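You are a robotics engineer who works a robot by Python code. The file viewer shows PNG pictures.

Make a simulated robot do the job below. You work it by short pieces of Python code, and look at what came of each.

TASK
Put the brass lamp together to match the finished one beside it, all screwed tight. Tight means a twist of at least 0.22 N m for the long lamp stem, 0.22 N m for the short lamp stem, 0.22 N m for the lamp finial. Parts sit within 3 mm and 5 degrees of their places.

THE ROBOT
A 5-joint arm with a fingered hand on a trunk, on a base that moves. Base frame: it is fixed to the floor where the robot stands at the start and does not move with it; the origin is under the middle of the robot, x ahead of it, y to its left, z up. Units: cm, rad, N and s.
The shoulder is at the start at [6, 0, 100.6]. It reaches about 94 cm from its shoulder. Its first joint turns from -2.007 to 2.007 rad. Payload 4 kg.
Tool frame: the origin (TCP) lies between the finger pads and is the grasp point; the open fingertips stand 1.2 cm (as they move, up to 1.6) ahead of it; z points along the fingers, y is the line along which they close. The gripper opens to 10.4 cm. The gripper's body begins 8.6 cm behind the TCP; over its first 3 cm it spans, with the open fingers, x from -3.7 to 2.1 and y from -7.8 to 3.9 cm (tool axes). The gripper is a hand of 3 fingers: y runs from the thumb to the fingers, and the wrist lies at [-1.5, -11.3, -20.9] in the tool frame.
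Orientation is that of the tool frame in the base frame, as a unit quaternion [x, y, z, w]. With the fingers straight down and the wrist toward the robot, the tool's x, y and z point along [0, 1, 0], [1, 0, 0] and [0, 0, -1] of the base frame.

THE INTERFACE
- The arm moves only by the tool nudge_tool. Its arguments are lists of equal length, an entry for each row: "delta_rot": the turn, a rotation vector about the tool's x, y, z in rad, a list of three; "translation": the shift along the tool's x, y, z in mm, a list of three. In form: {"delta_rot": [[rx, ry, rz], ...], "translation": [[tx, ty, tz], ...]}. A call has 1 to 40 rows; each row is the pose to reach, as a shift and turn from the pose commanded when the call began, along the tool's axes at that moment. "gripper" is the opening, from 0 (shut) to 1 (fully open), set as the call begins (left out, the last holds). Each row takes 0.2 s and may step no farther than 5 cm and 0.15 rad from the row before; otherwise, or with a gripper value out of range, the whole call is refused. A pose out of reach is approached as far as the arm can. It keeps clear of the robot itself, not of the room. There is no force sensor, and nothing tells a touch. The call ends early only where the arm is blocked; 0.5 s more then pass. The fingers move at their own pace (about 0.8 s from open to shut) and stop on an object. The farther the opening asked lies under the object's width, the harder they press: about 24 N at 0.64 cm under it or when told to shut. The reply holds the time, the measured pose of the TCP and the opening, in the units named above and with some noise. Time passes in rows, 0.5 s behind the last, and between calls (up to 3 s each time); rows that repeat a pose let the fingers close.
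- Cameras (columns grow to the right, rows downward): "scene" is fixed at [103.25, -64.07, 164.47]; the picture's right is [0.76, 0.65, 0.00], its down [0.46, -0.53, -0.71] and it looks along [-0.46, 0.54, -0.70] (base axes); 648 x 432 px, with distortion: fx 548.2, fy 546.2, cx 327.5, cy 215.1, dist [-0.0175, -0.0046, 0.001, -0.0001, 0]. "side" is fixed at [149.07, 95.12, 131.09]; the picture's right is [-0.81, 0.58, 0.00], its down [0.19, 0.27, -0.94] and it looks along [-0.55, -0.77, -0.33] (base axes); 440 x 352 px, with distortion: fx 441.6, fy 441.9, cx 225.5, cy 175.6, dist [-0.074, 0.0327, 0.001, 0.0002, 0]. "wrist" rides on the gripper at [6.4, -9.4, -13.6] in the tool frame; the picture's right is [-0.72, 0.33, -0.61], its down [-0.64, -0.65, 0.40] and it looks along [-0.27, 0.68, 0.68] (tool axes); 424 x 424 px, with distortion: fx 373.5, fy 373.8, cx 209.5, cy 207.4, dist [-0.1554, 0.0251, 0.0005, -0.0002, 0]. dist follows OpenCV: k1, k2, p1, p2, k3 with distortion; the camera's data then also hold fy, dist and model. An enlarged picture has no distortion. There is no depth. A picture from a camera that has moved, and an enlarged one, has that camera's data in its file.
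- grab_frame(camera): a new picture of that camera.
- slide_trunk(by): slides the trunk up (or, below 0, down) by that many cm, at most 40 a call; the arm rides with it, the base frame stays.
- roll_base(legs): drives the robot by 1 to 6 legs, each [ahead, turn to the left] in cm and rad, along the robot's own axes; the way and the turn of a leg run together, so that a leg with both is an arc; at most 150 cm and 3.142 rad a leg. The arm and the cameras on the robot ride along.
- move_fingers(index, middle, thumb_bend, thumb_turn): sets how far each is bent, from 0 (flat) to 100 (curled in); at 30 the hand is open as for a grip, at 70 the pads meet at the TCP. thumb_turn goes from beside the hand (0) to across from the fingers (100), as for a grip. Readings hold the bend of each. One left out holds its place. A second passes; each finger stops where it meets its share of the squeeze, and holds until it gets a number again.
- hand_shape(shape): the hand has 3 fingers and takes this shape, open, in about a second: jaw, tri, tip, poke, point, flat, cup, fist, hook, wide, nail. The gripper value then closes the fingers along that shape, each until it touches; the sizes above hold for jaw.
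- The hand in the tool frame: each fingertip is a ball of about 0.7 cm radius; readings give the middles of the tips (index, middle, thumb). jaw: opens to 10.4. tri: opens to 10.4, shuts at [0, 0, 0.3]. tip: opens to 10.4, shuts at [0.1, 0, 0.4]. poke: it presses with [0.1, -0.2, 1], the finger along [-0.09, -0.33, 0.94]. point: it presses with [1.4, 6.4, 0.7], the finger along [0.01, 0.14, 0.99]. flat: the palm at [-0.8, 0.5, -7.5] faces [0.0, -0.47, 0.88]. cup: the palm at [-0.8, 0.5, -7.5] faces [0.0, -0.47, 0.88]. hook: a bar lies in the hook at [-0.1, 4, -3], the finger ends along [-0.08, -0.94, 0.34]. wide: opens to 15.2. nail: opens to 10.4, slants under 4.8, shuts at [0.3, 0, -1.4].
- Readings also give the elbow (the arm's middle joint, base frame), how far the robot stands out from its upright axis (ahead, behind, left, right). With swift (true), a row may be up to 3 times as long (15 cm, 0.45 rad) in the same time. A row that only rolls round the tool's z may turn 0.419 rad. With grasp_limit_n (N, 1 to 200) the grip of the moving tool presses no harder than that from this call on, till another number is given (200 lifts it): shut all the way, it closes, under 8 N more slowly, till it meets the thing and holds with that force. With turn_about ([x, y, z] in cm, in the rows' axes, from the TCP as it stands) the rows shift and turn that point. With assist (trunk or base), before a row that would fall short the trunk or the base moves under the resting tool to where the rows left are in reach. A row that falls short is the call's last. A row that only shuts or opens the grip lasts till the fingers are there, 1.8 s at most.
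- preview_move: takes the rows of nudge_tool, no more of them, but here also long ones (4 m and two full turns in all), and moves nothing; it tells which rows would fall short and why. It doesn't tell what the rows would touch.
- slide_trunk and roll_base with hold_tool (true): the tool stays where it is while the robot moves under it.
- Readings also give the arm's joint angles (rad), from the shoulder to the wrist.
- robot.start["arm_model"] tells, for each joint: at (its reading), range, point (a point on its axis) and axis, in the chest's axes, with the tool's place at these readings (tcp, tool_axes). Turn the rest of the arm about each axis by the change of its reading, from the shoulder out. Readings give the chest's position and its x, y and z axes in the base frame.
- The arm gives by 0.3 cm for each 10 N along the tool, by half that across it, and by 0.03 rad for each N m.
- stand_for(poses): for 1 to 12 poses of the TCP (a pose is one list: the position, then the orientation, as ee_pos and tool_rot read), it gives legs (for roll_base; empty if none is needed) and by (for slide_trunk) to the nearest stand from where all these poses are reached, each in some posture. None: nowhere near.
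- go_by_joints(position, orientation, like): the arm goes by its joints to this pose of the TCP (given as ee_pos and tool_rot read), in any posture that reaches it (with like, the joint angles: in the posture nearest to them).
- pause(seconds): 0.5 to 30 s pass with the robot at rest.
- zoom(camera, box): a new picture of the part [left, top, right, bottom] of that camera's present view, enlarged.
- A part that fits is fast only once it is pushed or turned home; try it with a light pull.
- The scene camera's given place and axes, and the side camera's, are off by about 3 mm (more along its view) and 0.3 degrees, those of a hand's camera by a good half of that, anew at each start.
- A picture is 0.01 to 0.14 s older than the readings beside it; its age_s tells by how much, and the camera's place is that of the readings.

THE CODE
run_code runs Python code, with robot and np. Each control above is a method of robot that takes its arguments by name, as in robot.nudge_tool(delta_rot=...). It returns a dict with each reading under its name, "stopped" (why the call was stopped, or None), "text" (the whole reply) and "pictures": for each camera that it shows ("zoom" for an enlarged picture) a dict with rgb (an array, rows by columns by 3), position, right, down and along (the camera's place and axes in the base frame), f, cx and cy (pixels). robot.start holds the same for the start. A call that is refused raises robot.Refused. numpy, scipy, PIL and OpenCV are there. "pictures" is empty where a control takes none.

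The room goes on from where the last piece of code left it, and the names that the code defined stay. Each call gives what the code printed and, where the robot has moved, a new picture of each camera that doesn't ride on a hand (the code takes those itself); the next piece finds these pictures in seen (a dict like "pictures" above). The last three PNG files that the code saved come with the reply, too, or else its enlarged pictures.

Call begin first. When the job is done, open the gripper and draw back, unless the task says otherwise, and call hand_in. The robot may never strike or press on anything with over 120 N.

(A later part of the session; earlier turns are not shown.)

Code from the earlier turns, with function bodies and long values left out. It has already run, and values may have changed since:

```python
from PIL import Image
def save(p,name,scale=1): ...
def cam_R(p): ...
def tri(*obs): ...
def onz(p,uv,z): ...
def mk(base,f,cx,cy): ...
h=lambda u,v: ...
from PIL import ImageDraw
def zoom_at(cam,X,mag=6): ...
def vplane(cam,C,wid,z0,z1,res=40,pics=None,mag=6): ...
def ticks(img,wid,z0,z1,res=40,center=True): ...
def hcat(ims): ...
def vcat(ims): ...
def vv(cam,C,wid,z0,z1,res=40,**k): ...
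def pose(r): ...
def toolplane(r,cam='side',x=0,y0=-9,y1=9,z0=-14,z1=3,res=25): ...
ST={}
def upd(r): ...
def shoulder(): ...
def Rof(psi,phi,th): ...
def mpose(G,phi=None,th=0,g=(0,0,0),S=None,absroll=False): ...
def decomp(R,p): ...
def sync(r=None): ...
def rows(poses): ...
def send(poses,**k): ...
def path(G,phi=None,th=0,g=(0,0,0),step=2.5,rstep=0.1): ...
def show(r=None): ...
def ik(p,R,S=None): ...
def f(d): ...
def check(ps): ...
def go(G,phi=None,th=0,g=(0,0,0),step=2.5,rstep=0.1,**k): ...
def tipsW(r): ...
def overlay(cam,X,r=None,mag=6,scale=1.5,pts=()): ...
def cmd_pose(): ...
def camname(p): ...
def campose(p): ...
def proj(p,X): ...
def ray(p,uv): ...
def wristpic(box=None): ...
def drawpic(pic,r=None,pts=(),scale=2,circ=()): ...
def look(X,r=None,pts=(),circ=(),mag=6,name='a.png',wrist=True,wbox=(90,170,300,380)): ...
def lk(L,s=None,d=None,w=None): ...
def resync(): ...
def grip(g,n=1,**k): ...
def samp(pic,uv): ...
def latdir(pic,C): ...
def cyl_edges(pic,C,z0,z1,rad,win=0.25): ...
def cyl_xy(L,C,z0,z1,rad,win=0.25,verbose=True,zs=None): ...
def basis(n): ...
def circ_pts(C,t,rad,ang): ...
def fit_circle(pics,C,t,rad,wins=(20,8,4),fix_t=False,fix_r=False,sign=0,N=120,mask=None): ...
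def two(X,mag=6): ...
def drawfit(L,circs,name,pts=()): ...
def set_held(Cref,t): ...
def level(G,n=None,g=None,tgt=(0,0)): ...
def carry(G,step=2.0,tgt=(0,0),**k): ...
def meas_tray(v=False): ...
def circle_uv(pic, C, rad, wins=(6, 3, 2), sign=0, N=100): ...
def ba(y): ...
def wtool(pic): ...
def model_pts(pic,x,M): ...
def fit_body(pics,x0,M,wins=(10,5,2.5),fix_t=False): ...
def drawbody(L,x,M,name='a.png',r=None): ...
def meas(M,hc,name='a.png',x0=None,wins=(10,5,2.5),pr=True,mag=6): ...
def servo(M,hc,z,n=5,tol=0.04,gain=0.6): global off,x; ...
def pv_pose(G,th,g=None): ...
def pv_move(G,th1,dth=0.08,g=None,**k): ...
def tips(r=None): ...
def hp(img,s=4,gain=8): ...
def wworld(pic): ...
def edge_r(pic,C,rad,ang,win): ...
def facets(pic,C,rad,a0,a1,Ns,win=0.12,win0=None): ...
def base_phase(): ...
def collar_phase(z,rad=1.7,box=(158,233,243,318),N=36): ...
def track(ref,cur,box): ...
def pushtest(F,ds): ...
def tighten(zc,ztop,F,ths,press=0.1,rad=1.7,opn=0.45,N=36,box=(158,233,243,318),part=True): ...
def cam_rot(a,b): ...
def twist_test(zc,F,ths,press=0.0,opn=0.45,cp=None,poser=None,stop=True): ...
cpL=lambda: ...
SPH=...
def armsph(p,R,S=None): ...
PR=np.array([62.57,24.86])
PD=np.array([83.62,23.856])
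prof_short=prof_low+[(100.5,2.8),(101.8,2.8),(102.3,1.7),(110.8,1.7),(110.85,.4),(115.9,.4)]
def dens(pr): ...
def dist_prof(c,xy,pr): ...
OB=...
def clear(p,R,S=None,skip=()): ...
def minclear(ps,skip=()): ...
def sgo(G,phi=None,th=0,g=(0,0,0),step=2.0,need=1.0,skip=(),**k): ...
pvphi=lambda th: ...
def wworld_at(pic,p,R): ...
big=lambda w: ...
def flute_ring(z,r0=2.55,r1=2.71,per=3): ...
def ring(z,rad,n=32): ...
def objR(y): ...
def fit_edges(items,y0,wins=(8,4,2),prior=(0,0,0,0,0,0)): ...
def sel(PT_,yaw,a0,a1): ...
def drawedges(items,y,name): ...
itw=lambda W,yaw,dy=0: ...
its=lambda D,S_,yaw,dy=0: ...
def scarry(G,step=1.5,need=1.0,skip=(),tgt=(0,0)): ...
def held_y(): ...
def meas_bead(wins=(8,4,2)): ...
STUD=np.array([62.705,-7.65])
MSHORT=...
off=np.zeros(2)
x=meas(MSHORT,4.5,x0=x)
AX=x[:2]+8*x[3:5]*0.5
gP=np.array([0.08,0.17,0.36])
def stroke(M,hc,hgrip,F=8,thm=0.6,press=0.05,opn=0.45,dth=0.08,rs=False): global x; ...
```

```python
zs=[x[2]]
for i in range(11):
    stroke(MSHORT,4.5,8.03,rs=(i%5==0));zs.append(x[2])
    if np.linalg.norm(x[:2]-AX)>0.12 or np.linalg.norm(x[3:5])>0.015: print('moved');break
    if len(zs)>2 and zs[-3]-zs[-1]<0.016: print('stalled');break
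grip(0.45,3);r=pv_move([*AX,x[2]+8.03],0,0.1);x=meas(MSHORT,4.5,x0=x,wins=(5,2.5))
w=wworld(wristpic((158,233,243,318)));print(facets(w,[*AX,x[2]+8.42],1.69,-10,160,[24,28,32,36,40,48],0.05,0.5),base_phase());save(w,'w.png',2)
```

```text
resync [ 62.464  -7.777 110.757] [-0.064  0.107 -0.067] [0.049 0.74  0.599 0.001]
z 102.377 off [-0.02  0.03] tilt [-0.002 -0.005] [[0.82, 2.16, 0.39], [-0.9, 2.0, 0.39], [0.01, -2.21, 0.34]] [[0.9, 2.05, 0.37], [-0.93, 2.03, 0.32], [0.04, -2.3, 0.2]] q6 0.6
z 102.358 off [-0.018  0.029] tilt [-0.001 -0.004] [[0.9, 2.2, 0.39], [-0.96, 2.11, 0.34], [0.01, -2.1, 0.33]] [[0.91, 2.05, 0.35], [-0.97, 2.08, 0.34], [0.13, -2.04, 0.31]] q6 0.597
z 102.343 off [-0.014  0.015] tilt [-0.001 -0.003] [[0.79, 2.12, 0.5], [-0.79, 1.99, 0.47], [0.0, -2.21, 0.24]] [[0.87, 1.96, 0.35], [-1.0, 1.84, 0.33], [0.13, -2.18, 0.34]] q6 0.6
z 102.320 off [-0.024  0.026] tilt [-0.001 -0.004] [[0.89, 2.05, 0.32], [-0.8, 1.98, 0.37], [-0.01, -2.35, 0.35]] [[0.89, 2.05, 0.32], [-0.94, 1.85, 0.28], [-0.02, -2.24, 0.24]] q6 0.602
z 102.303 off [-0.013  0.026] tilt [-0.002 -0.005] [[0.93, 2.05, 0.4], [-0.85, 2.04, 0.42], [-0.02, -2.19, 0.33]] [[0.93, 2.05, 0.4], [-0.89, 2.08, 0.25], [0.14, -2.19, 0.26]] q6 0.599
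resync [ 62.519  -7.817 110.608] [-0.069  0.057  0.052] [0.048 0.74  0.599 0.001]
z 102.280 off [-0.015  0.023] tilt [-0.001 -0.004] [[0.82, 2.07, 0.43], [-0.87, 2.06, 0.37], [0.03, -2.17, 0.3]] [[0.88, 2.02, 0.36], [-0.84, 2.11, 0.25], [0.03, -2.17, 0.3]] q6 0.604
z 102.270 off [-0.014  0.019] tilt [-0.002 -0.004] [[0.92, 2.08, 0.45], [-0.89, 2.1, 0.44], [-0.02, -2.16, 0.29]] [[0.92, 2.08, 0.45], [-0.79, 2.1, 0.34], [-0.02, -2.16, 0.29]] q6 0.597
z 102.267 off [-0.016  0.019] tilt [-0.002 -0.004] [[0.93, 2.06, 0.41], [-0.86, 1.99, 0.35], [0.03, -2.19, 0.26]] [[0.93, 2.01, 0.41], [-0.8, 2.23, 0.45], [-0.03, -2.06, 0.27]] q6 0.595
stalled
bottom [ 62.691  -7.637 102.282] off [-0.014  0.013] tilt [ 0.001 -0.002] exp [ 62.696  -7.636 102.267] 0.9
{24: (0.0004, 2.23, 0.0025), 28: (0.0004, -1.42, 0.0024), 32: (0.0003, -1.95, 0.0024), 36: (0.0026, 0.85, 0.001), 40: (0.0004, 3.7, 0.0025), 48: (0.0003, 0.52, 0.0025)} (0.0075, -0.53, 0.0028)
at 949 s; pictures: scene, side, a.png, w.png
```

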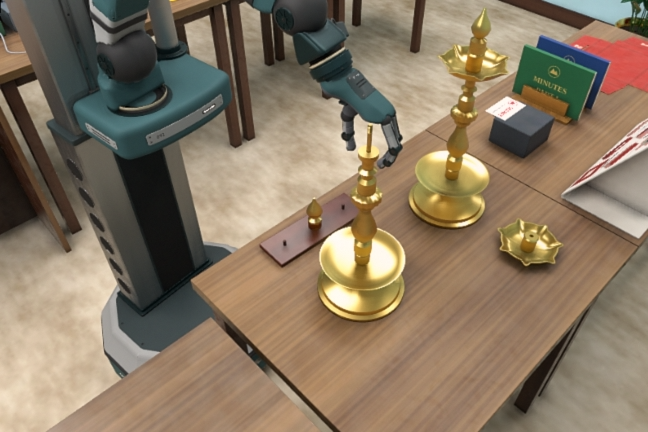

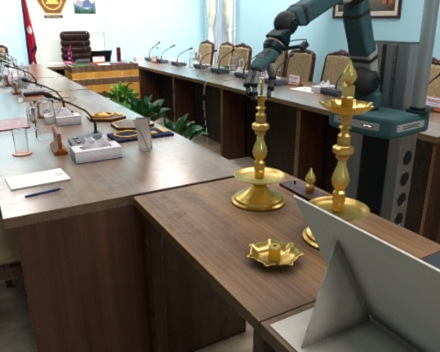

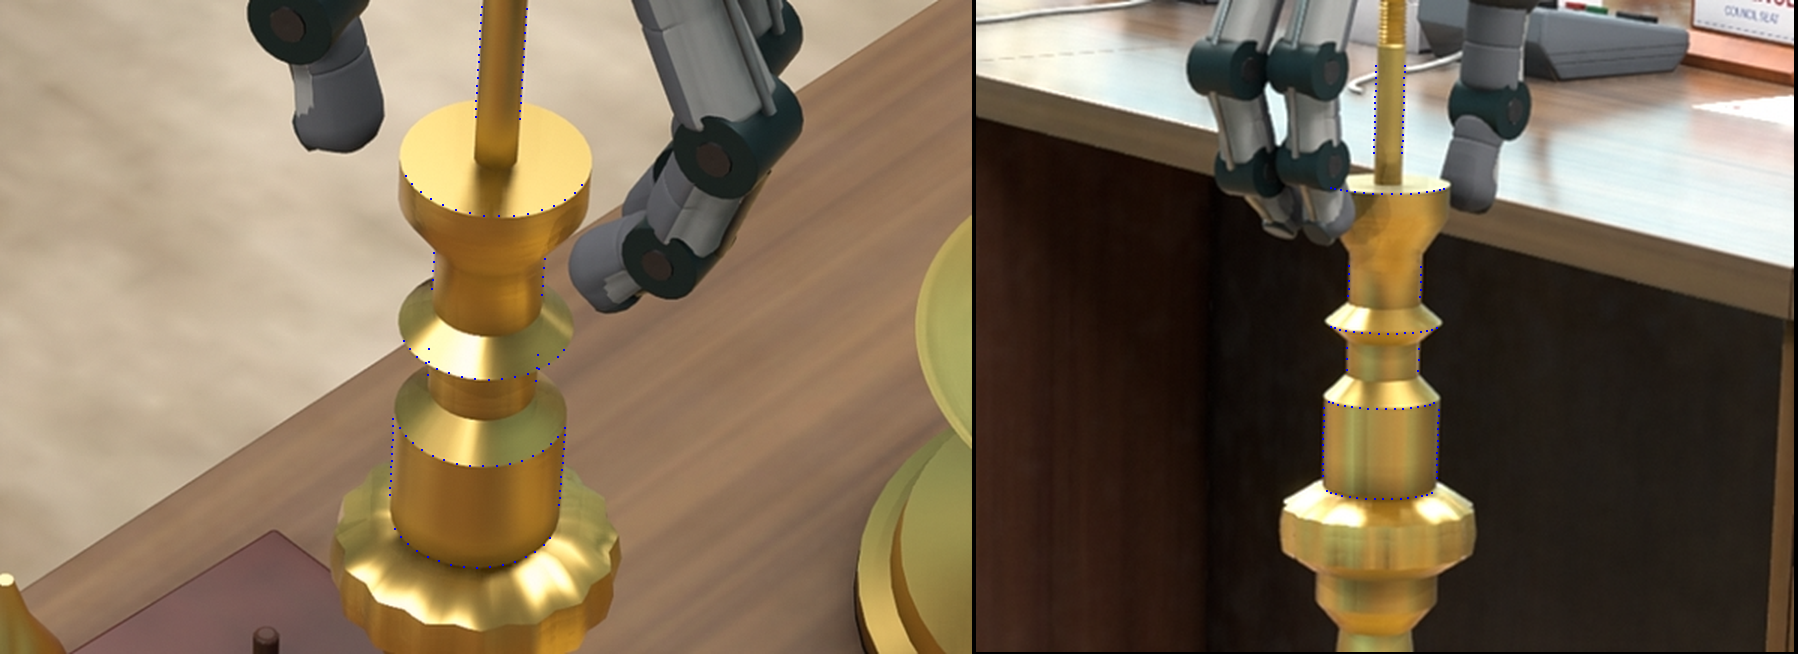

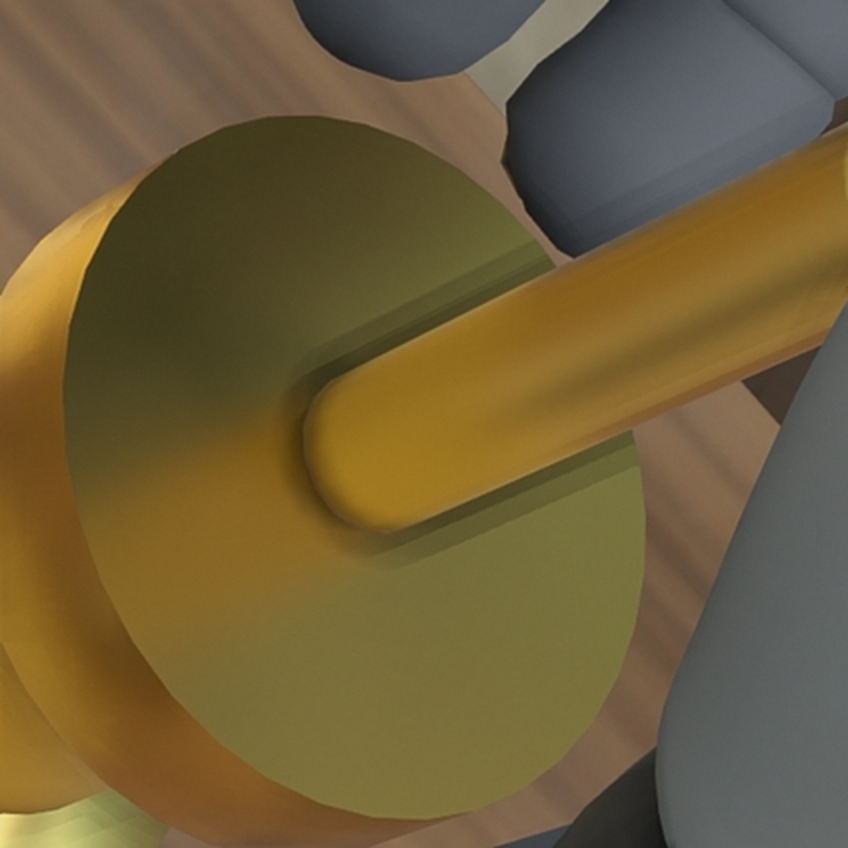

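```python
AX=x[:2]+np.array([0.005,-0.01]);resync()
def bead_phase():
    pb=zoom_at('scene',[*AX,101.5],6);return facets(pb,[*(AX+[0.03,0.0]),101.76],2.63,-125,15,[16],0.22)[16][1]
cpS=lambda:(collar_phase(x[2]+8.42,1.69)[0][:2],'bead',bead_phase())
o=twist_test(x[2]+8.03,24,np.arange(-0.64,0.01,0.04),cp=cpS)
print('mean of last 8: %.2f Nm'%(o[-8:,2].mean()/0.03))
x=meas(MSHORT,4.5,x0=x,wins=(5,2.5))
```

```text
resync [ 62.63   -7.755 110.71 ] [-0.11  -0.025  0.09 ] [ 0.08   0.646 -0.    -0.   ]
before: base -0.49 part ((0.0027, 0.77), 'bead', -4.97)
th -0.64 give mrad [-0.2 -0.3  2. ] -> twist 0.07 Nm n 56 dq6 0.000 base -0.5 part ((0.0024, 0.96), 'bead', -5.07) [[0.91, 2.01, 0.44], [-0.88, 1.96, 0.42], [-0.04, -1.99, 0.3]]
th -0.60 give mrad [-1.1 -0.3  3.2] -> twist 0.11 Nm n 70 dq6 0.000 base -0.48 part ((0.0025, 0.52), 'bead', -5.1) [[0.88, 1.93, 0.4], [-0.8, 1.94, 0.38], [0.05, -2.17, 0.34]]
th -0.56 give mrad [-1.2 -4.5  5.4] -> twist 0.18 Nm n 63 dq6 -0.002 base -0.49 part ((0.0025, 0.34), 'bead', -5.08) [[0.88, 1.93, 0.4], [-0.8, 1.94, 0.38], [-0.11, -2.15, 0.3]]
th -0.52 give mrad [ 1.3 -2.8  5.5] -> twist 0.18 Nm n 78 dq6 0.000 base -0.5 part ((0.0025, 0.35), 'bead', -5.18) [[0.88, 1.93, 0.4], [-0.8, 1.94, 0.38], [-0.13, -2.16, 0.3]]
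th -0.48 give mrad [-3.  -4.   7.5] -> twist 0.25 Nm n 65 dq6 -0.004 base -0.51 part ((0.0025, -0.22), 'bead', -5.35) [[0.88, 1.93, 0.4], [-0.8, 1.94, 0.38], [-0.13, -2.16, 0.3]]
th -0.44 give mrad [-1.  -7.6  4. ] -> twist 0.13 Nm n 94 dq6 -0.004 base -0.51 part ((0.0025, -2.08), 'bead', -5.39) [[1.05, 1.95, 0.48], [-0.8, 1.94, 0.38], [-0.13, -2.16, 0.3]]
th -0.40 give mrad [-6.4 -2.4 11.5] -> twist 0.38 Nm n 70 dq6 -0.011 base -0.5 part ((0.0023, -4.35), 'bead', -5.44) [[1.05, 1.95, 0.48], [-0.8, 1.94, 0.38], [-0.04, -2.09, 0.28]]
th -0.36 give mrad [-3.9 -1.   8. ] -> twist 0.27 Nm n 75 dq6 -0.007 base -0.5 part ((0.0027, 4.06), 'bead', -5.4) [[1.05, 1.95, 0.48], [-0.8, 1.94, 0.38], [-0.04, -2.09, 0.28]]
th -0.32 give mrad [-1.6 -0.8  4.5] -> twist 0.15 Nm n 86 dq6 -0.004 base -0.49 part ((0.0023, 1.54), 'bead', -5.43) [[1.05, 1.95, 0.48], [-0.8, 1.94, 0.38], [-0.04, -2.09, 0.28]]
th -0.28 give mrad [-2.3 -6.5  7.2] -> twist 0.24 Nm n 87 dq6 -0.005 base -0.49 part ((0.0021, -0.13), 'bead', -5.44) [[1.05, 1.95, 0.48], [-0.8, 1.94, 0.38], [-0.04, -2.09, 0.28]]
th -0.24 give mrad [-7.4  1.8 12.6] -> twist 0.42 Nm n 79 dq6 -0.012 base -0.49 part ((0.0025, -1.47), 'bead', -5.52) [[1.05, 1.95, 0.48], [-0.8, 1.94, 0.38], [-0.04, -2.09, 0.28]]
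th -0.20 give mrad [-7.4 -2.9 13. ] -> twist 0.43 Nm n 96 dq6 -0.014 base -0.51 part ((0.0028, -3.49), 'bead', -5.56) [[1.05, 1.95, 0.48], [-0.8, 1.94, 0.38], [-0.11, -2.03, 0.26]]
th -0.16 give mrad [-12.   -1.1  19.2] -> twist 0.64 Nm n 83 dq6 -0.019 base -0.51 part ((0.0026, -4.99), 'bead', -5.66) [[1.05, 1.95, 0.48], [-0.8, 1.94, 0.38], [-0.11, -2.03, 0.26]]
th -0.12 give mrad [-7.8  0.9 13.2] -> twist 0.44 Nm n 103 dq6 -0.012 base -0.53 part ((0.0026, 3.02), 'bead', -5.58) [[1.05, 1.95, 0.48], [-0.8, 1.94, 0.38], [-0.11, -2.03, 0.26]]
th -0.08 give mrad [-10.4  -0.2  15.3] -> twist 0.51 Nm n 107 dq6 -0.015 base -0.53 part ((0.0025, 1.59), 'bead', -5.62) [[1.05, 1.95, 0.48], [-0.8, 1.94, 0.38], [-0.11, -2.03, 0.26]]
th -0.04 give mrad [-6.6  1.2 12.4] -> twist 0.41 Nm n 137 dq6 -0.010 base -0.55 part ((0.0027, 0.26), 'bead', -5.71) [[1.05, 1.95, 0.48], [-0.8, 1.94, 0.38], [-0.11, -2.03, 0.26]]
th 0.00 give mrad [-10.9  -2.   19.1] -> twist 0.64 Nm n 122 dq6 -0.017 base -0.56 part ((0.0027, -1.27), 'bead', -5.73) [[1.05, 1.95, 0.48], [-0.8, 1.94, 0.38], [-0.11, -2.03, 0.26]]
released: give [-4.7 -1.4  7.3] base -0.56 part ((0.0025, -0.48), 'bead', -5.38)
mean of last 8: 0.47 Nm
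bottom [ 62.692  -7.639 102.283] off [-0.013  0.011] tilt [ 0.001 -0.002] exp [ 62.691  -7.637 102.282] 0.9
at 980 s; pictures: scene, side, a.png
```

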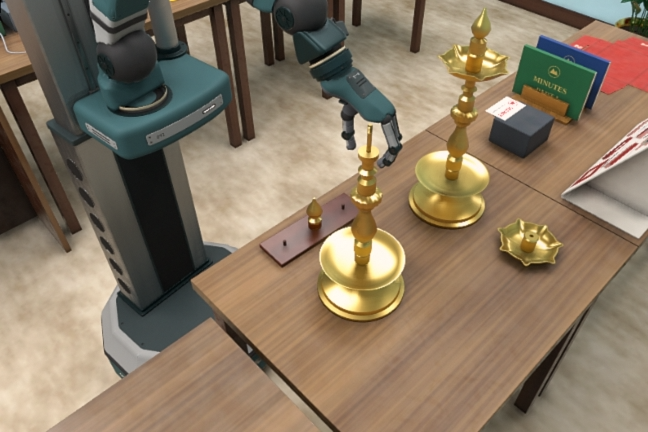

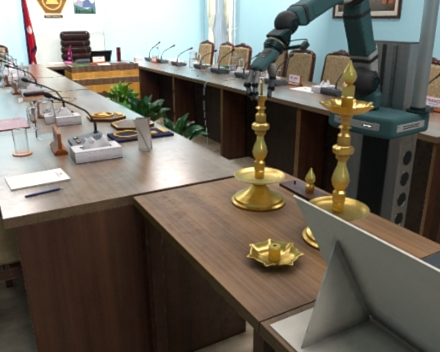

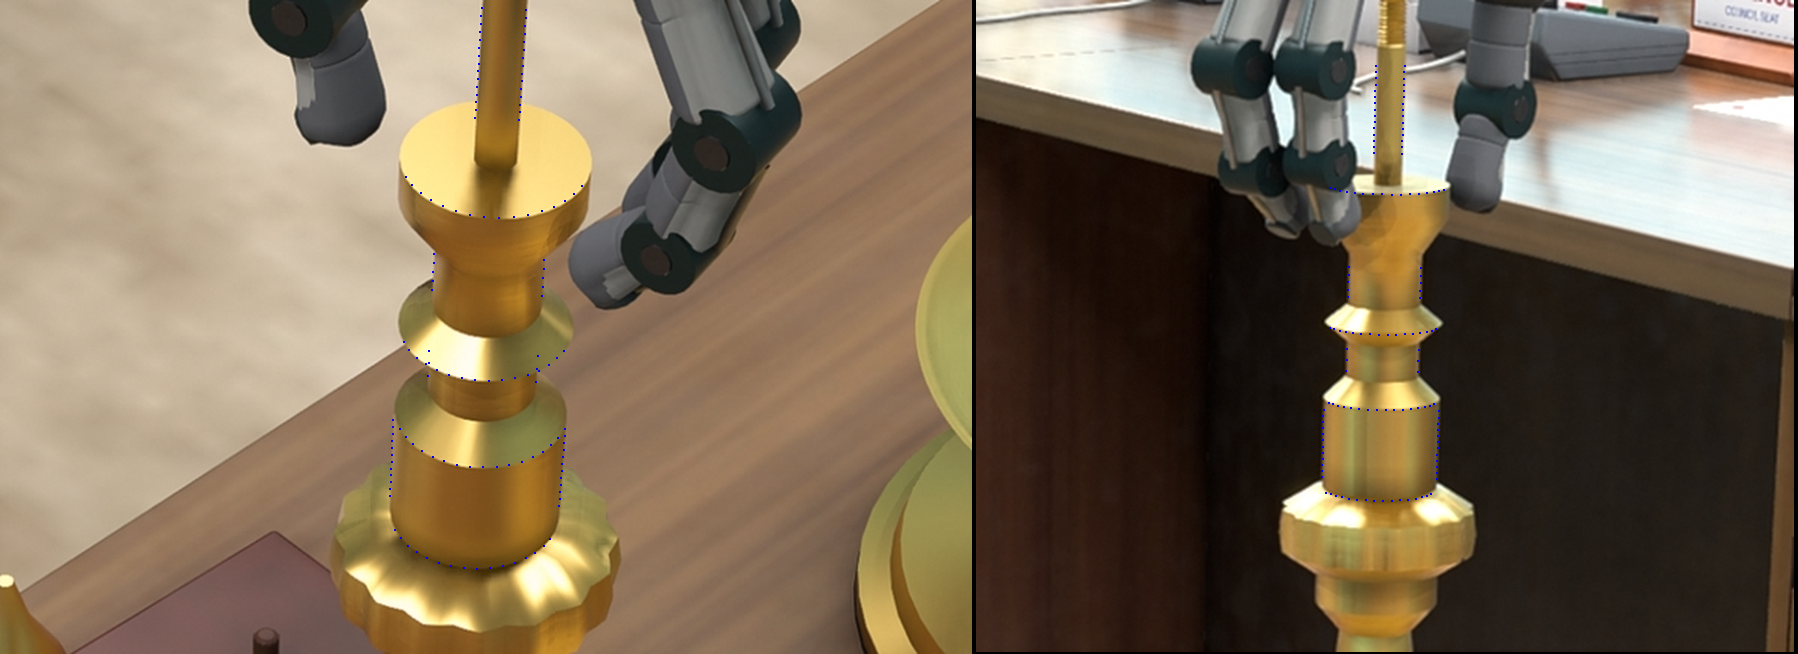

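```python
resync()
o=twist_test(x[2]+8.03,24,np.arange(-0.64,-0.11,0.04),cp=cpS)
print('mean of last 6: %.2f Nm'%(o[-6:,2].mean()/0.03))
x=meas(MSHORT,4.5,x0=x,wins=(5,2.5))
```

```text
resync [ 62.427  -7.613 110.693] [-0.037 -0.017  0.007] [ 0.086  0.646 -0.     0.   ]
before: base -0.56 part ((0.0027, -0.55), 'bead', -5.37)
th -0.64 give mrad [ 2.9 -3.2 -1.2] -> twist -0.04 Nm n 48 dq6 0.003 base -0.55 part ((0.0027, -0.34), 'bead', -5.46) [[0.83, 2.03, 0.34], [-0.9, 1.85, 0.48], [0.02, -2.1, 0.34]]
th -0.60 give mrad [-4.1  1.3  8.5] -> twist 0.28 Nm n 58 dq6 -0.005 base -0.54 part ((0.0027, -0.99), 'bead', -5.48) [[0.83, 2.03, 0.34], [-0.9, 1.85, 0.48], [-0.08, -2.09, 0.28]]
th -0.56 give mrad [-0.5 -3.5  4.4] -> twist 0.15 Nm n 54 dq6 -0.004 base -0.55 part ((0.0026, -0.94), 'bead', -5.59) [[0.91, 1.96, 0.36], [-0.9, 1.85, 0.48], [-0.24, -2.08, 0.31]]
th -0.52 give mrad [-2.5  0.   6.7] -> twist 0.22 Nm n 92 dq6 -0.005 base -0.54 part ((0.0024, -1.3), 'bead', -5.74) [[0.91, 1.96, 0.36], [-0.79, 1.91, 0.35], [-0.08, -2.12, 0.22]]
th -0.48 give mrad [-1.   4.1  4.1] -> twist 0.14 Nm n 64 dq6 0.000 base -0.55 part ((0.0025, -1.7), 'bead', -5.91) [[0.91, 1.96, 0.36], [-0.79, 1.91, 0.35], [-0.08, -2.12, 0.22]]
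th -0.44 give mrad [-5.2 -0.3  9.7] -> twist 0.32 Nm n 77 dq6 -0.009 base -0.54 part ((0.0025, -3.3), 'bead', -5.87) [[0.91, 1.96, 0.36], [-0.79, 1.91, 0.35], [-0.08, -2.12, 0.22]]
th -0.40 give mrad [-9.1 -0.2 11.6] -> twist 0.39 Nm n 79 dq6 -0.014 base -0.54 part ((0.0026, 4.29), 'bead', -6.0) [[0.91, 1.96, 0.36], [-0.79, 1.91, 0.35], [-0.08, -2.12, 0.22]]
th -0.36 give mrad [-3.2 -0.8  4.2] -> twist 0.14 Nm n 90 dq6 -0.004 base -0.55 part ((0.0027, 2.44), 'bead', -6.04) [[0.94, 2.01, 0.33], [-0.79, 1.91, 0.35], [0.03, -2.12, 0.29]]
th -0.32 give mrad [-6.  -2.5 10.6] -> twist 0.35 Nm n 83 dq6 -0.013 base -0.54 part ((0.0028, 0.27), 'bead', -6.11) [[0.94, 2.01, 0.33], [-0.92, 1.86, 0.38], [0.03, -2.12, 0.29]]
th -0.28 give mrad [-5.8  1.7  9.2] -> twist 0.31 Nm n 96 dq6 -0.009 base -0.54 part ((0.0023, -0.4), 'bead', -6.13) [[0.94, 2.01, 0.33], [-0.99, 1.75, 0.41], [0.03, -2.12, 0.29]]
th -0.24 give mrad [-6.4 -1.5  9.2] -> twist 0.31 Nm n 84 dq6 -0.010 base -0.53 part ((0.0024, -0.12), 'bead', -6.07) [[1.02, 1.95, 0.43], [-0.99, 1.75, 0.41], [0.03, -2.12, 0.29]]
th -0.20 give mrad [-5.5  1.2  9.6] -> twist 0.32 Nm n 72 dq6 -0.012 base -0.54 part ((0.0026, -0.06), 'bead', -6.08) [[1.02, 1.95, 0.43], [-0.89, 1.75, 0.4], [0.03, -2.12, 0.29]]
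th -0.16 give mrad [-9.2 -3.  13.4] -> twist 0.45 Nm n 108 dq6 -0.013 base -0.56 part ((0.0025, -0.41), 'bead', -6.2) [[1.02, 1.95, 0.43], [-0.89, 1.75, 0.4], [-0.17, -2.0, 0.33]]
th -0.12 give mrad [-9.4 -0.5 14.6] -> twist 0.49 Nm n 105 dq6 -0.016 base -0.55 part ((0.0027, -0.85), 'bead', -6.33) [[1.02, 1.95, 0.43], [-0.89, 1.75, 0.4], [-0.08, -2.02, 0.22]]
released: give [-0.9  2.1  4.5] base -0.55 part ((0.0027, 0.36), 'bead', -5.77)
mean of last 6: 0.37 Nm
bottom [ 62.687  -7.636 102.283] off [-0.018  0.014] tilt [ 0.002 -0.002] exp [ 62.692  -7.639 102.283] 0.9
at 1011 s; pictures: scene, side, a.png
```

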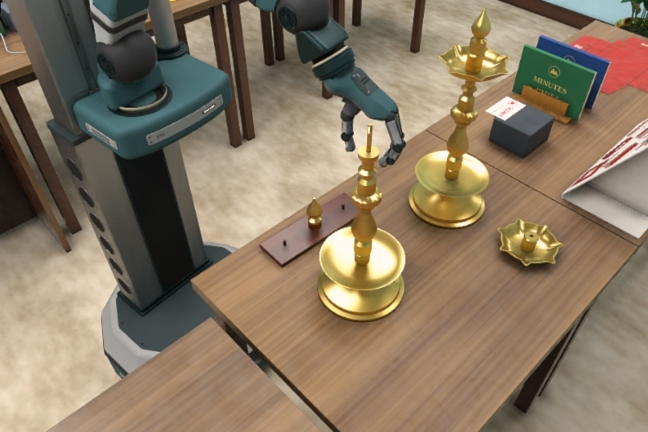

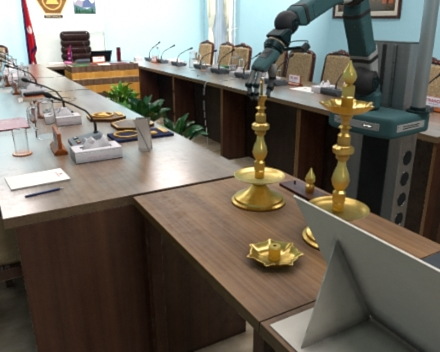

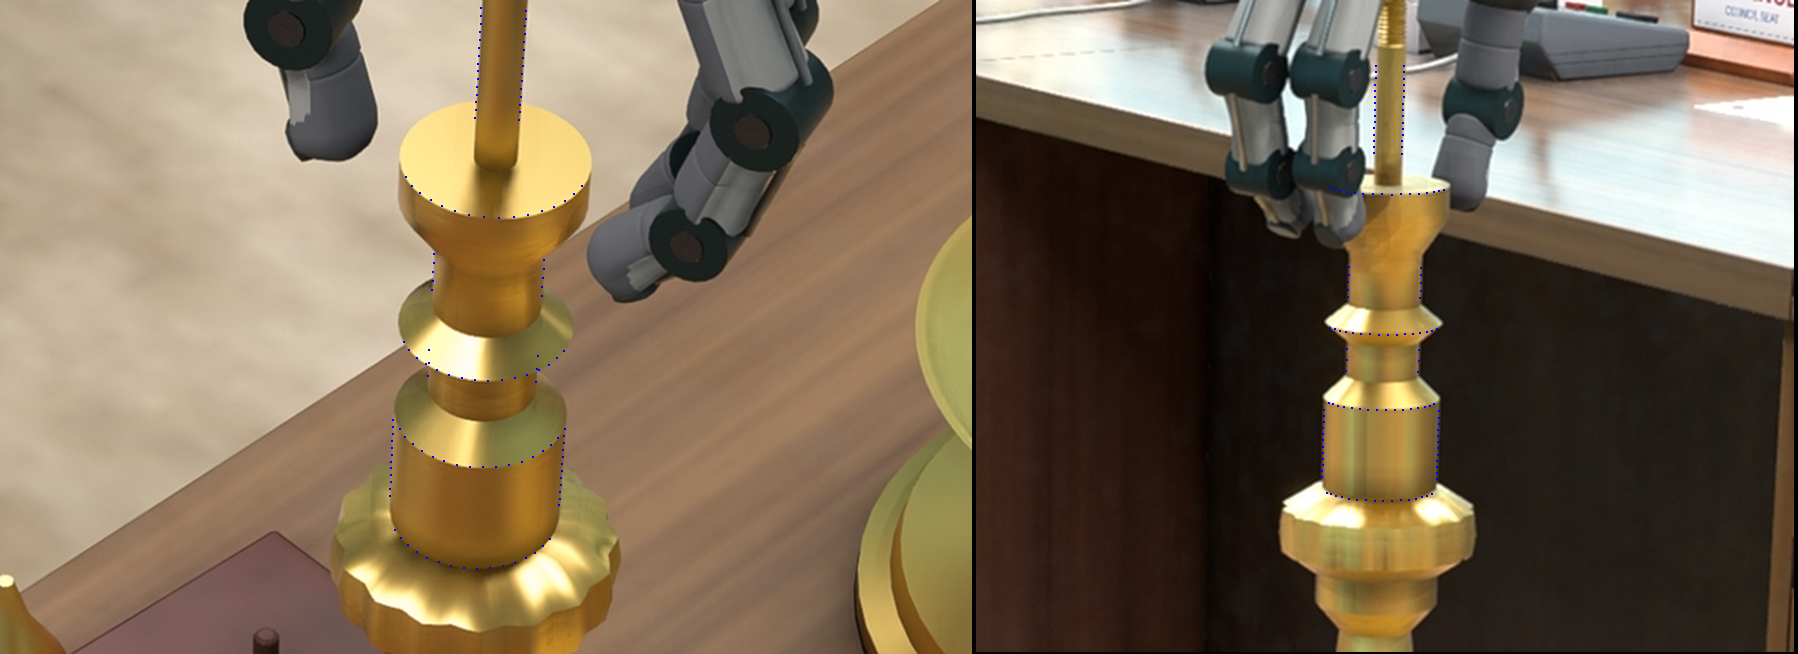

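```python
resync();r=pv_move([*AX,x[2]+8.03],0,0.1,gripper=0.5);r=go([*AX,120],g=gP,step=0.8);r=go([55,-16,121],step=1.5)
def topview(pic,C,z,R=8,res=45):
    X,Y=np.meshgrid(np.arange(-R*res,R*res)/res,-np.arange(-R*res,R*res)/res)
    uv=proj(pic,np.stack([C[0]+X,C[1]+Y,np.full_like(X,z)],-1).reshape(-1,3)).reshape(X.shape+(2,))
    im=Image.fromarray(np.clip(samp(pic,uv),0,255).astype(np.uint8));d=ImageDraw.Draw(im)
    for rad in(5.5,6,6.5,7):
        for a in np.radians(np.arange(0,360,5)):
            u,v=(R+rad*np.cos(a))*res,(R-rad*np.sin(a))*res;d.rectangle([u-.5,v-.5,u+.5,v+.5],fill=(0,0,255) if round(np.degrees(a))%30 else (255,0,0))
    return im
LD=two([*PD,78.5],6)
xh,m,fr=fit_circle(LD.values(),[*PD,80.1],[0,0],1.4,wins=(6,3),fix_t=True);print(xh,fr);PD=xh[:2].copy()
LRd=two([*PR,113],5)
vcat([hcat([topview(LD['scene'],PD,78.65),topview(LD['side'],PD,78.65)]),hcat([topview(LRd['scene'],PR,113.35)])]).save('a.png')
print(tri((LD['scene'],(0,0)),(LD['side'],(0,0))) and None)
hcat([drawpic(LD['scene'],scale=1.5),drawpic(LD['side'],scale=1.86)]).save('b.png')
```

```text
resync [ 62.507  -7.699 110.65 ] [ 0.153 -0.091  0.1  ] [ 0.091  0.649 -0.12   0.   ]
[83.625 23.848 80.108 -0.     0.     1.395] 0.9411764705882353
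None
at 1017 s; pictures: scene, side, a.png, b.png
```

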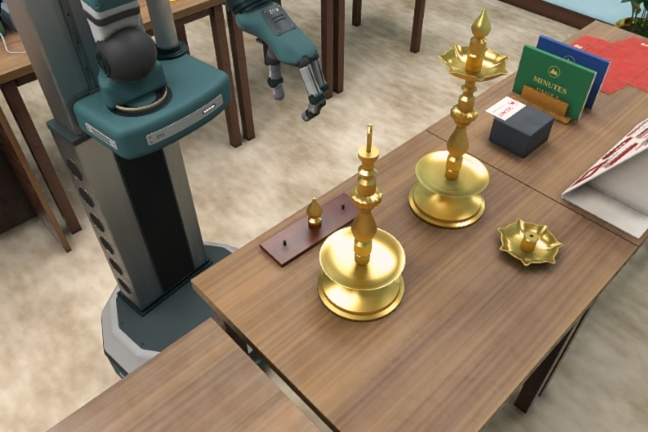

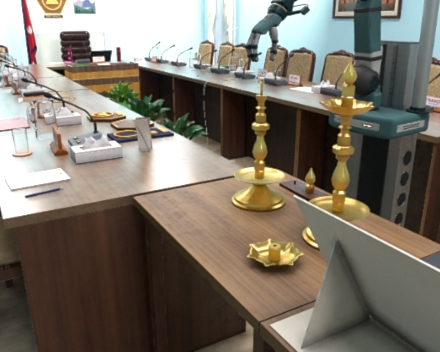

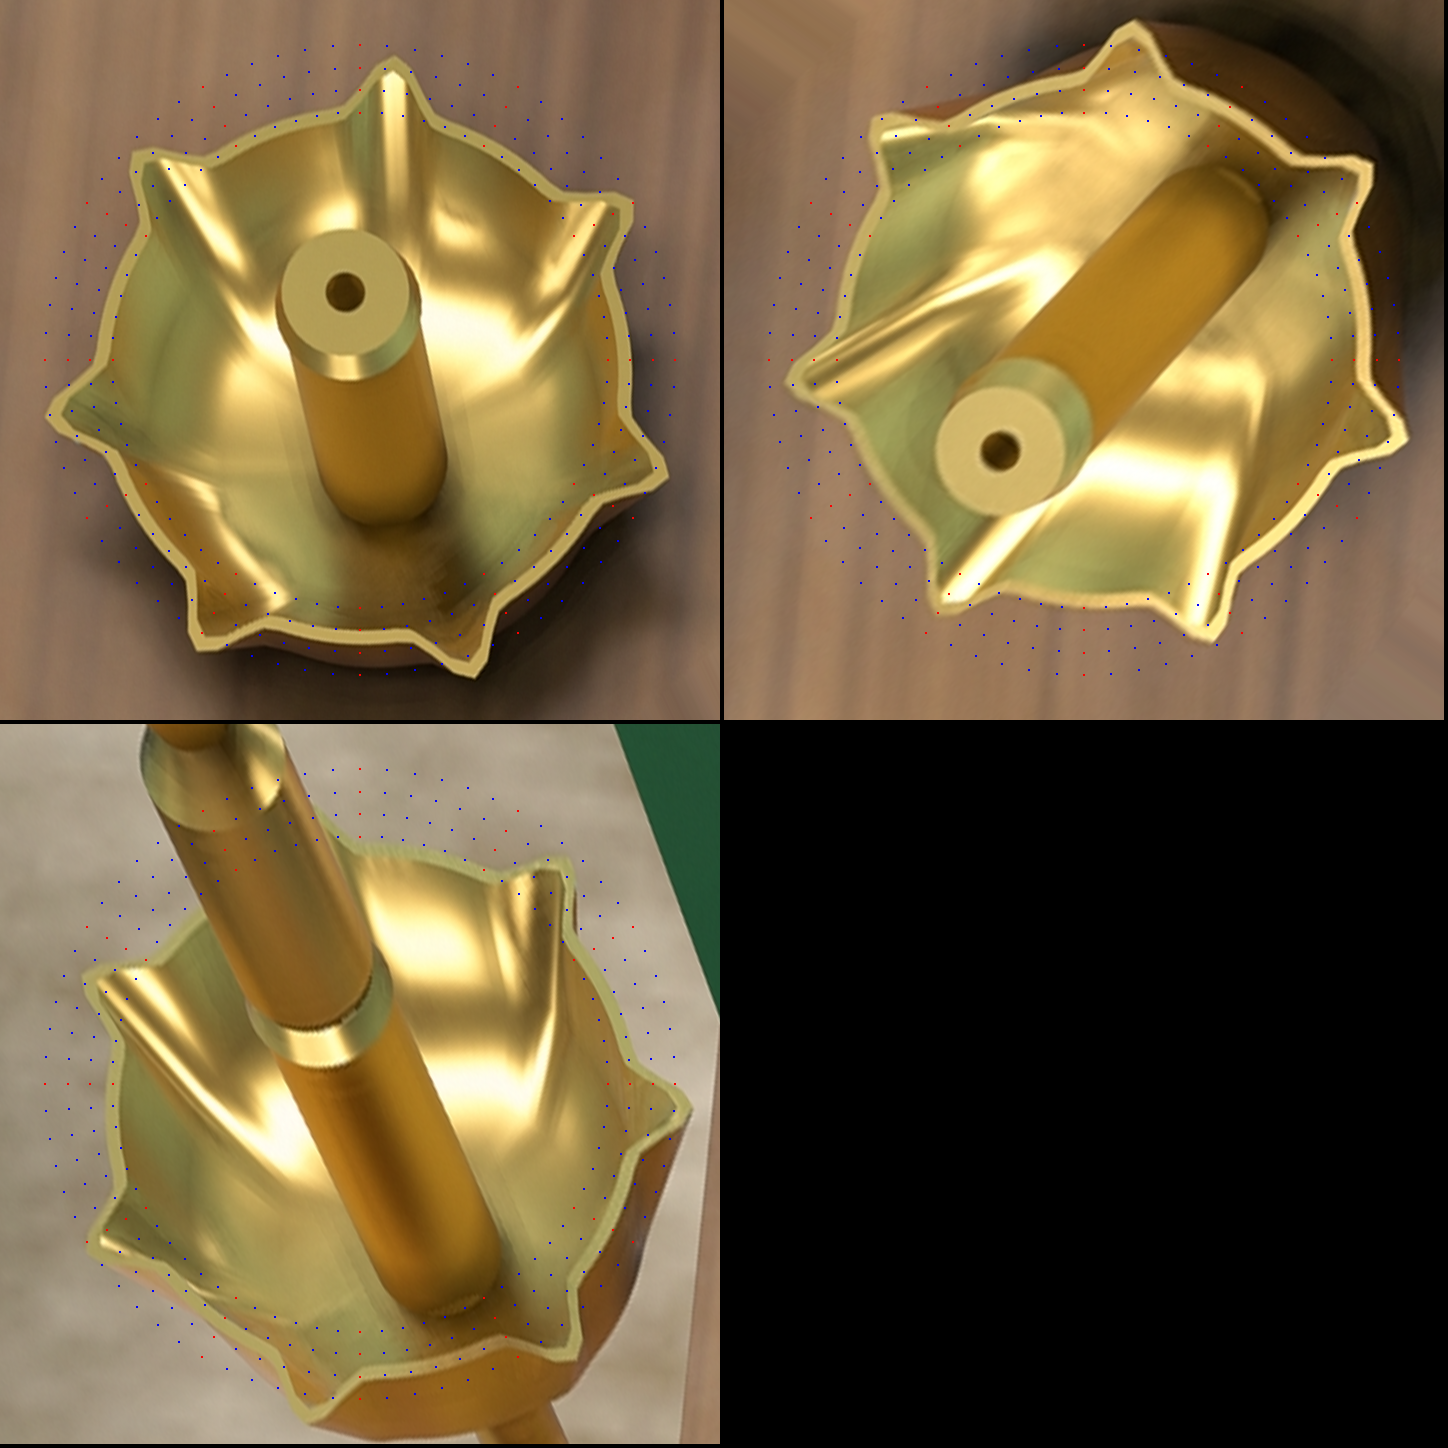

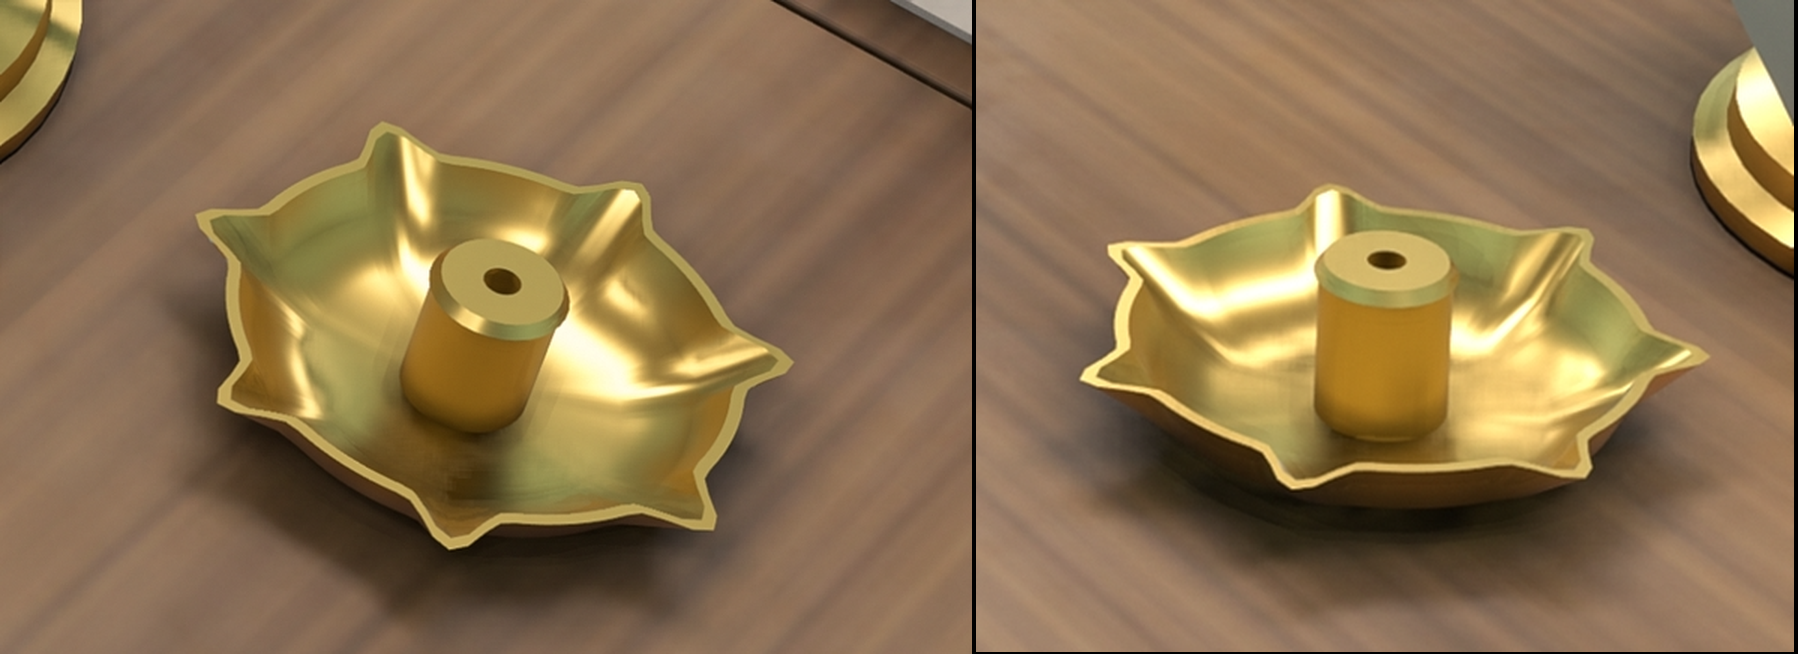

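```python
def dish_model(zr=2.2,ro=5.95):
    Pp=[];T=[]
    for k in range(7):
        a0=k*2*np.pi/7
        for a in a0+np.radians(np.linspace(12,39.4,8)):
            Pp.append([ro*np.cos(a),ro*np.sin(a),zr]);T.append([-np.sin(a),np.cos(a),0])
        for sg in(-1,1):
            A=np.array([ro*np.cos(a0+sg*np.radians(9)),ro*np.sin(a0+sg*np.radians(9)),zr]);B=np.array([6.87*np.cos(a0+sg*np.radians(2.3)),6.87*np.sin(a0+sg*np.radians(2.3)),zr])
            for s in(.3,.5,.7):Pp.append(A+(B-A)*s);T.append(B-A)
    return np.array(Pp),np.array(T)
for zr in(2.15,2.2,2.25):
  for ro in(5.9,5.95,6.0):
    DM=dish_model(zr,ro);it=[(LD[c],*m) for c in LD for m in(DM,ring(4.0,1.395),ring(4.0,.425,20))]
    yd,fr=fit_edges(it,[*PD,76.11,0,0,np.radians(33)],(3,2));print(zr,ro,yd,round(fr,2))
DM=dish_model(2.2,5.95);it=[(LD[c],*m) for c in LD for m in(DM,ring(4.0,1.395),ring(4.0,.425,20))];yd,fr=fit_edges(it,[*PD,76.11,0,0,np.radians(33)],(3,2));drawedges(it,yd,'a.png')
it=[(LRd[c],*DM) for c in LRd];yr,fr=fit_edges(it,[*PR,110.8,0,0,np.radians(-1)],(4,3,2));print('ref dish',yr,np.degrees(yr[5]),fr);drawedges(it,yr,'b.png')
r=upd(robot.roll_base(legs=[[7,0]]));print(r['stopped'],r['robot x, y, heading'],r['stands out']);resync()
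```

```text
2.15 5.9 [83.578 23.896 76.105  0.011 -0.01   0.556] 0.63
2.15 5.95 [83.607 23.869 76.119  0.004 -0.003  0.596] 0.64
2.15 6.0 [83.619 23.859 76.126  0.002 -0.004  0.557] 0.69
2.2 5.9 [83.588 23.854 76.108  0.01  -0.001  0.599] 0.57
2.2 5.95 [83.608 23.849 76.109  0.004  0.     0.557] 0.76
2.2 6.0 [83.625 23.847 76.109 -0.     0.001  0.597] 0.91
2.25 5.9 [83.603 23.862 76.104  0.006 -0.004  0.556] 0.56
2.25 5.95 [83.619 23.852 76.095  0.002 -0.001  0.556] 0.69
2.25 6.0 [83.626 23.847 76.073 -0.001  0.002  0.598] 0.8
ref dish [ 62.561  24.868 110.815   0.003  -0.006  -0.006] -0.3567650144605963 0.6961325966850829
None [6.45, -14.13, 0.011] [62.0, 28.6, 32.6, 32.6]
resync [ 62.066 -15.962 120.938] [ 0.004 -0.098 -0.018] [-0.075  0.648 -0.005  0.   ]
at 1019 s; pictures: scene, side, a.png, b.png
```

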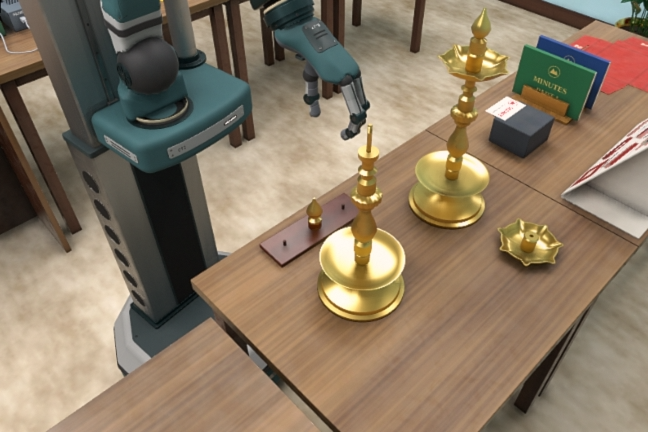

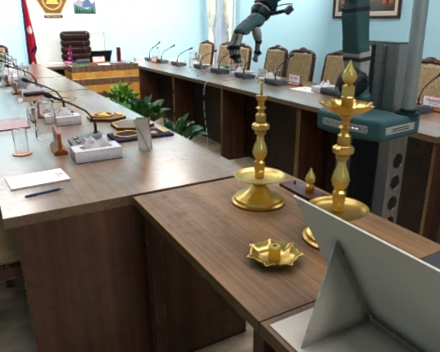

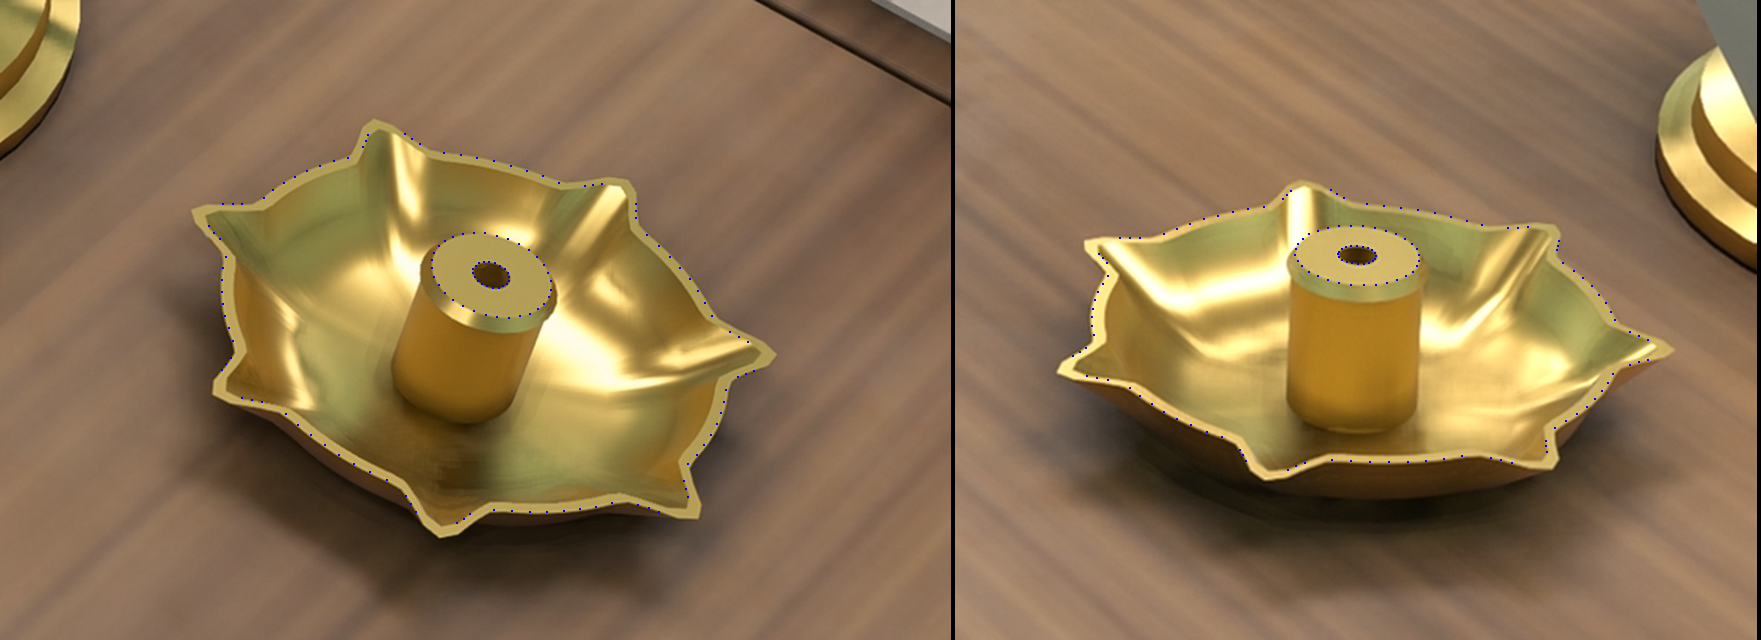

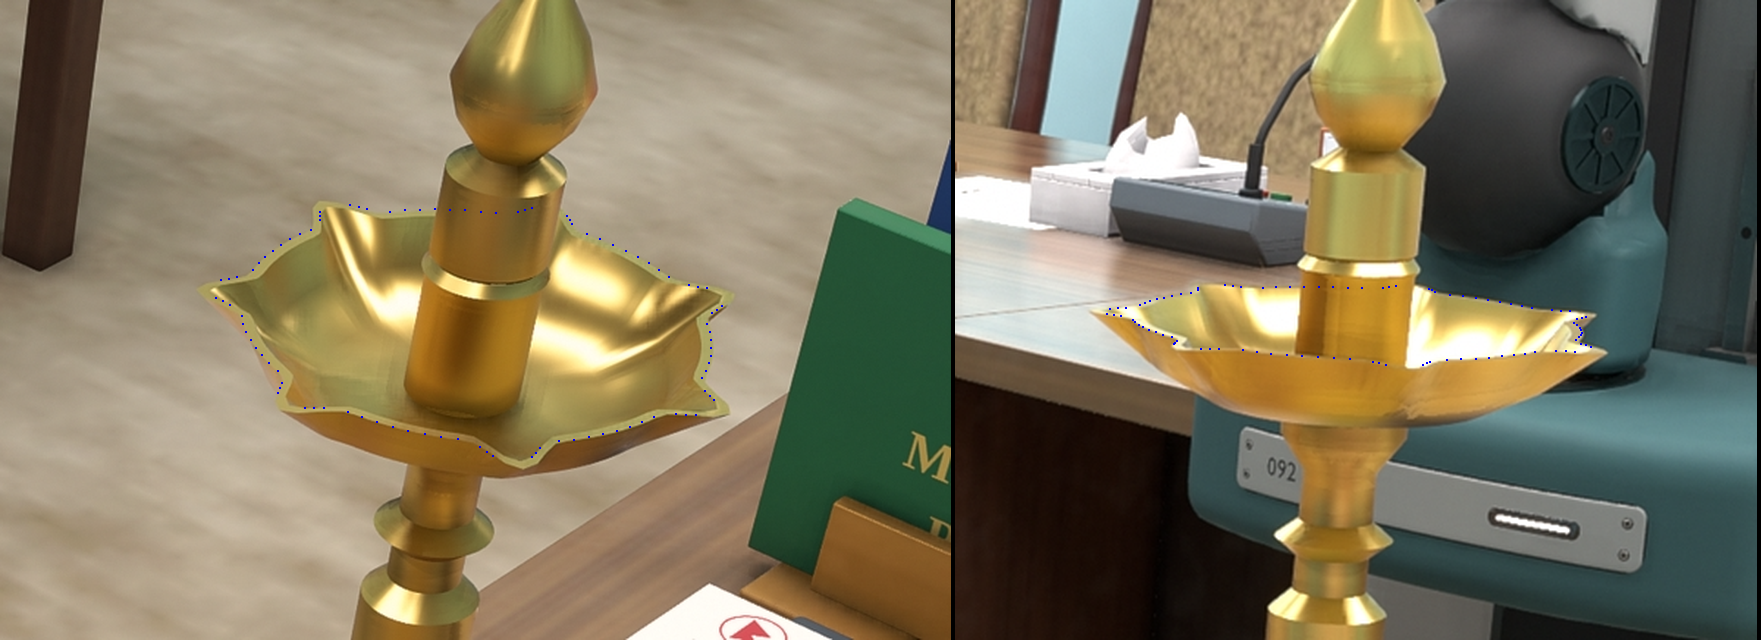

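```python
def dish_model(zr=2.2,ro=6.0):
    Pp=[];T=[]
    for k in range(7):
        a0=k*2*np.pi/7
        for a in a0+np.radians(np.linspace(12.5,38.9,8)):
            Pp.append([ro*np.cos(a),ro*np.sin(a),zr]);T.append([-np.sin(a),np.cos(a),0])
        for sg in(-1,1):
            A=np.array([ro*np.cos(a0+sg*np.radians(9.9)),ro*np.sin(a0+sg*np.radians(9.9)),zr]);B=np.array([6.87*np.cos(a0+sg*np.radians(3.5)),6.87*np.sin(a0+sg*np.radians(3.5)),zr])
            for s in(.3,.5,.7):Pp.append(A+(B-A)*s);T.append(B-A)
    return np.array(Pp),np.array(T)
DM=dish_model();DPARTS=(DM,ring(4.0,1.395),ring(4.0,.425,20))
it=[(LD[c],*m) for c in LD for m in DPARTS];yd,fr=fit_edges(it,[*PD,76.11,0,0,np.radians(33)],(3,2));print(yd,np.degrees(yd[5]),fr)
it=[(LRd[c],*DM) for c in LRd];yr,fr=fit_edges(it,[*PR,110.8,0,0,np.radians(-1)],(4,3,2));print('ref dish',yr,np.degrees(yr[5]),fr)
OB['new']=[AX,dens(prof_short)]
SPH+= [((0,3.6,-1),1.6),((0,-3.4,-1),1.3),((0,4.3,-3.5),1.8)]
gD=np.array([0.05,0.15,0.36])
sgo([60,-5,122],g=gD,gripper=0.47);sgo([64,7,122],g=gD);sgo([72,11,112],g=gD)
S=shoulder();print([clear(ST['p']-[0,0,d],ST['R'],S-[0,0,d]) for d in(3,6,9.5)])
r=upd(robot.slide_trunk(by=-9.5));resync()
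for th in(0,.15,.3): print(th,clear(*mpose([*PD,79.0],pvphi(th),th,gD)),f(ik(*mpose([*PD,79.0],pvphi(th),th,gD))))
```

```text
[83.624 23.848 76.109  0.     0.001  0.577] 33.06069730061309 0.979933110367893
ref dish [ 62.572  24.854 110.811   0.     -0.001   0.014] 0.8230082101099296 0.7103825136612022
clear {'new': (5.7, 9), 'ref': (23.0, 9), 'fin': (36.3, 31)}
clear {'new': (7.2, 9), 'ref': (12.8, 9), 'fin': (36.3, 31)}
clear {'new': (13.5, 10), 'ref': (8.1, 10), 'fin': (36.3, 31)}
[{'new': (12.7, 4), 'ref': (7.7, 8), 'fin': (34.3, 10)}, {'new': (11.4, 3), 'ref': (6.6, 0), 'fin': (32.3, 10)}, {'new': (9.7, 12), 'ref': (3.8, 0), 'fin': (30.2, 10)}]
resync [ 71.804  11.01  102.917] [-0.034  0.    -0.077] [0.372 0.646 0.001 0.   ]
0 {'new': (8.9, 17), 'ref': (3.3, 0), 'fin': (14.5, 20)} {'psi': 0.467, 'q1': 1.308, 'q3': 0.544, 'q5': 0.644, 'D': 68.9, 'ok': np.True_}
0.15 {'new': (8.7, 17), 'ref': (4.1, 0), 'fin': (15.2, 20)} {'psi': 0.461, 'q1': 1.283, 'q3': 0.6, 'q5': 0.608, 'D': 68.5, 'ok': np.True_}
0.3 {'new': (8.5, 17), 'ref': (4.8, 13), 'fin': (16.0, 19)} {'psi': 0.455, 'q1': 1.246, 'q3': 0.685, 'q5': 0.543, 'D': 67.9, 'ok': np.True_}
at 1027 s; pictures: scene, side
```

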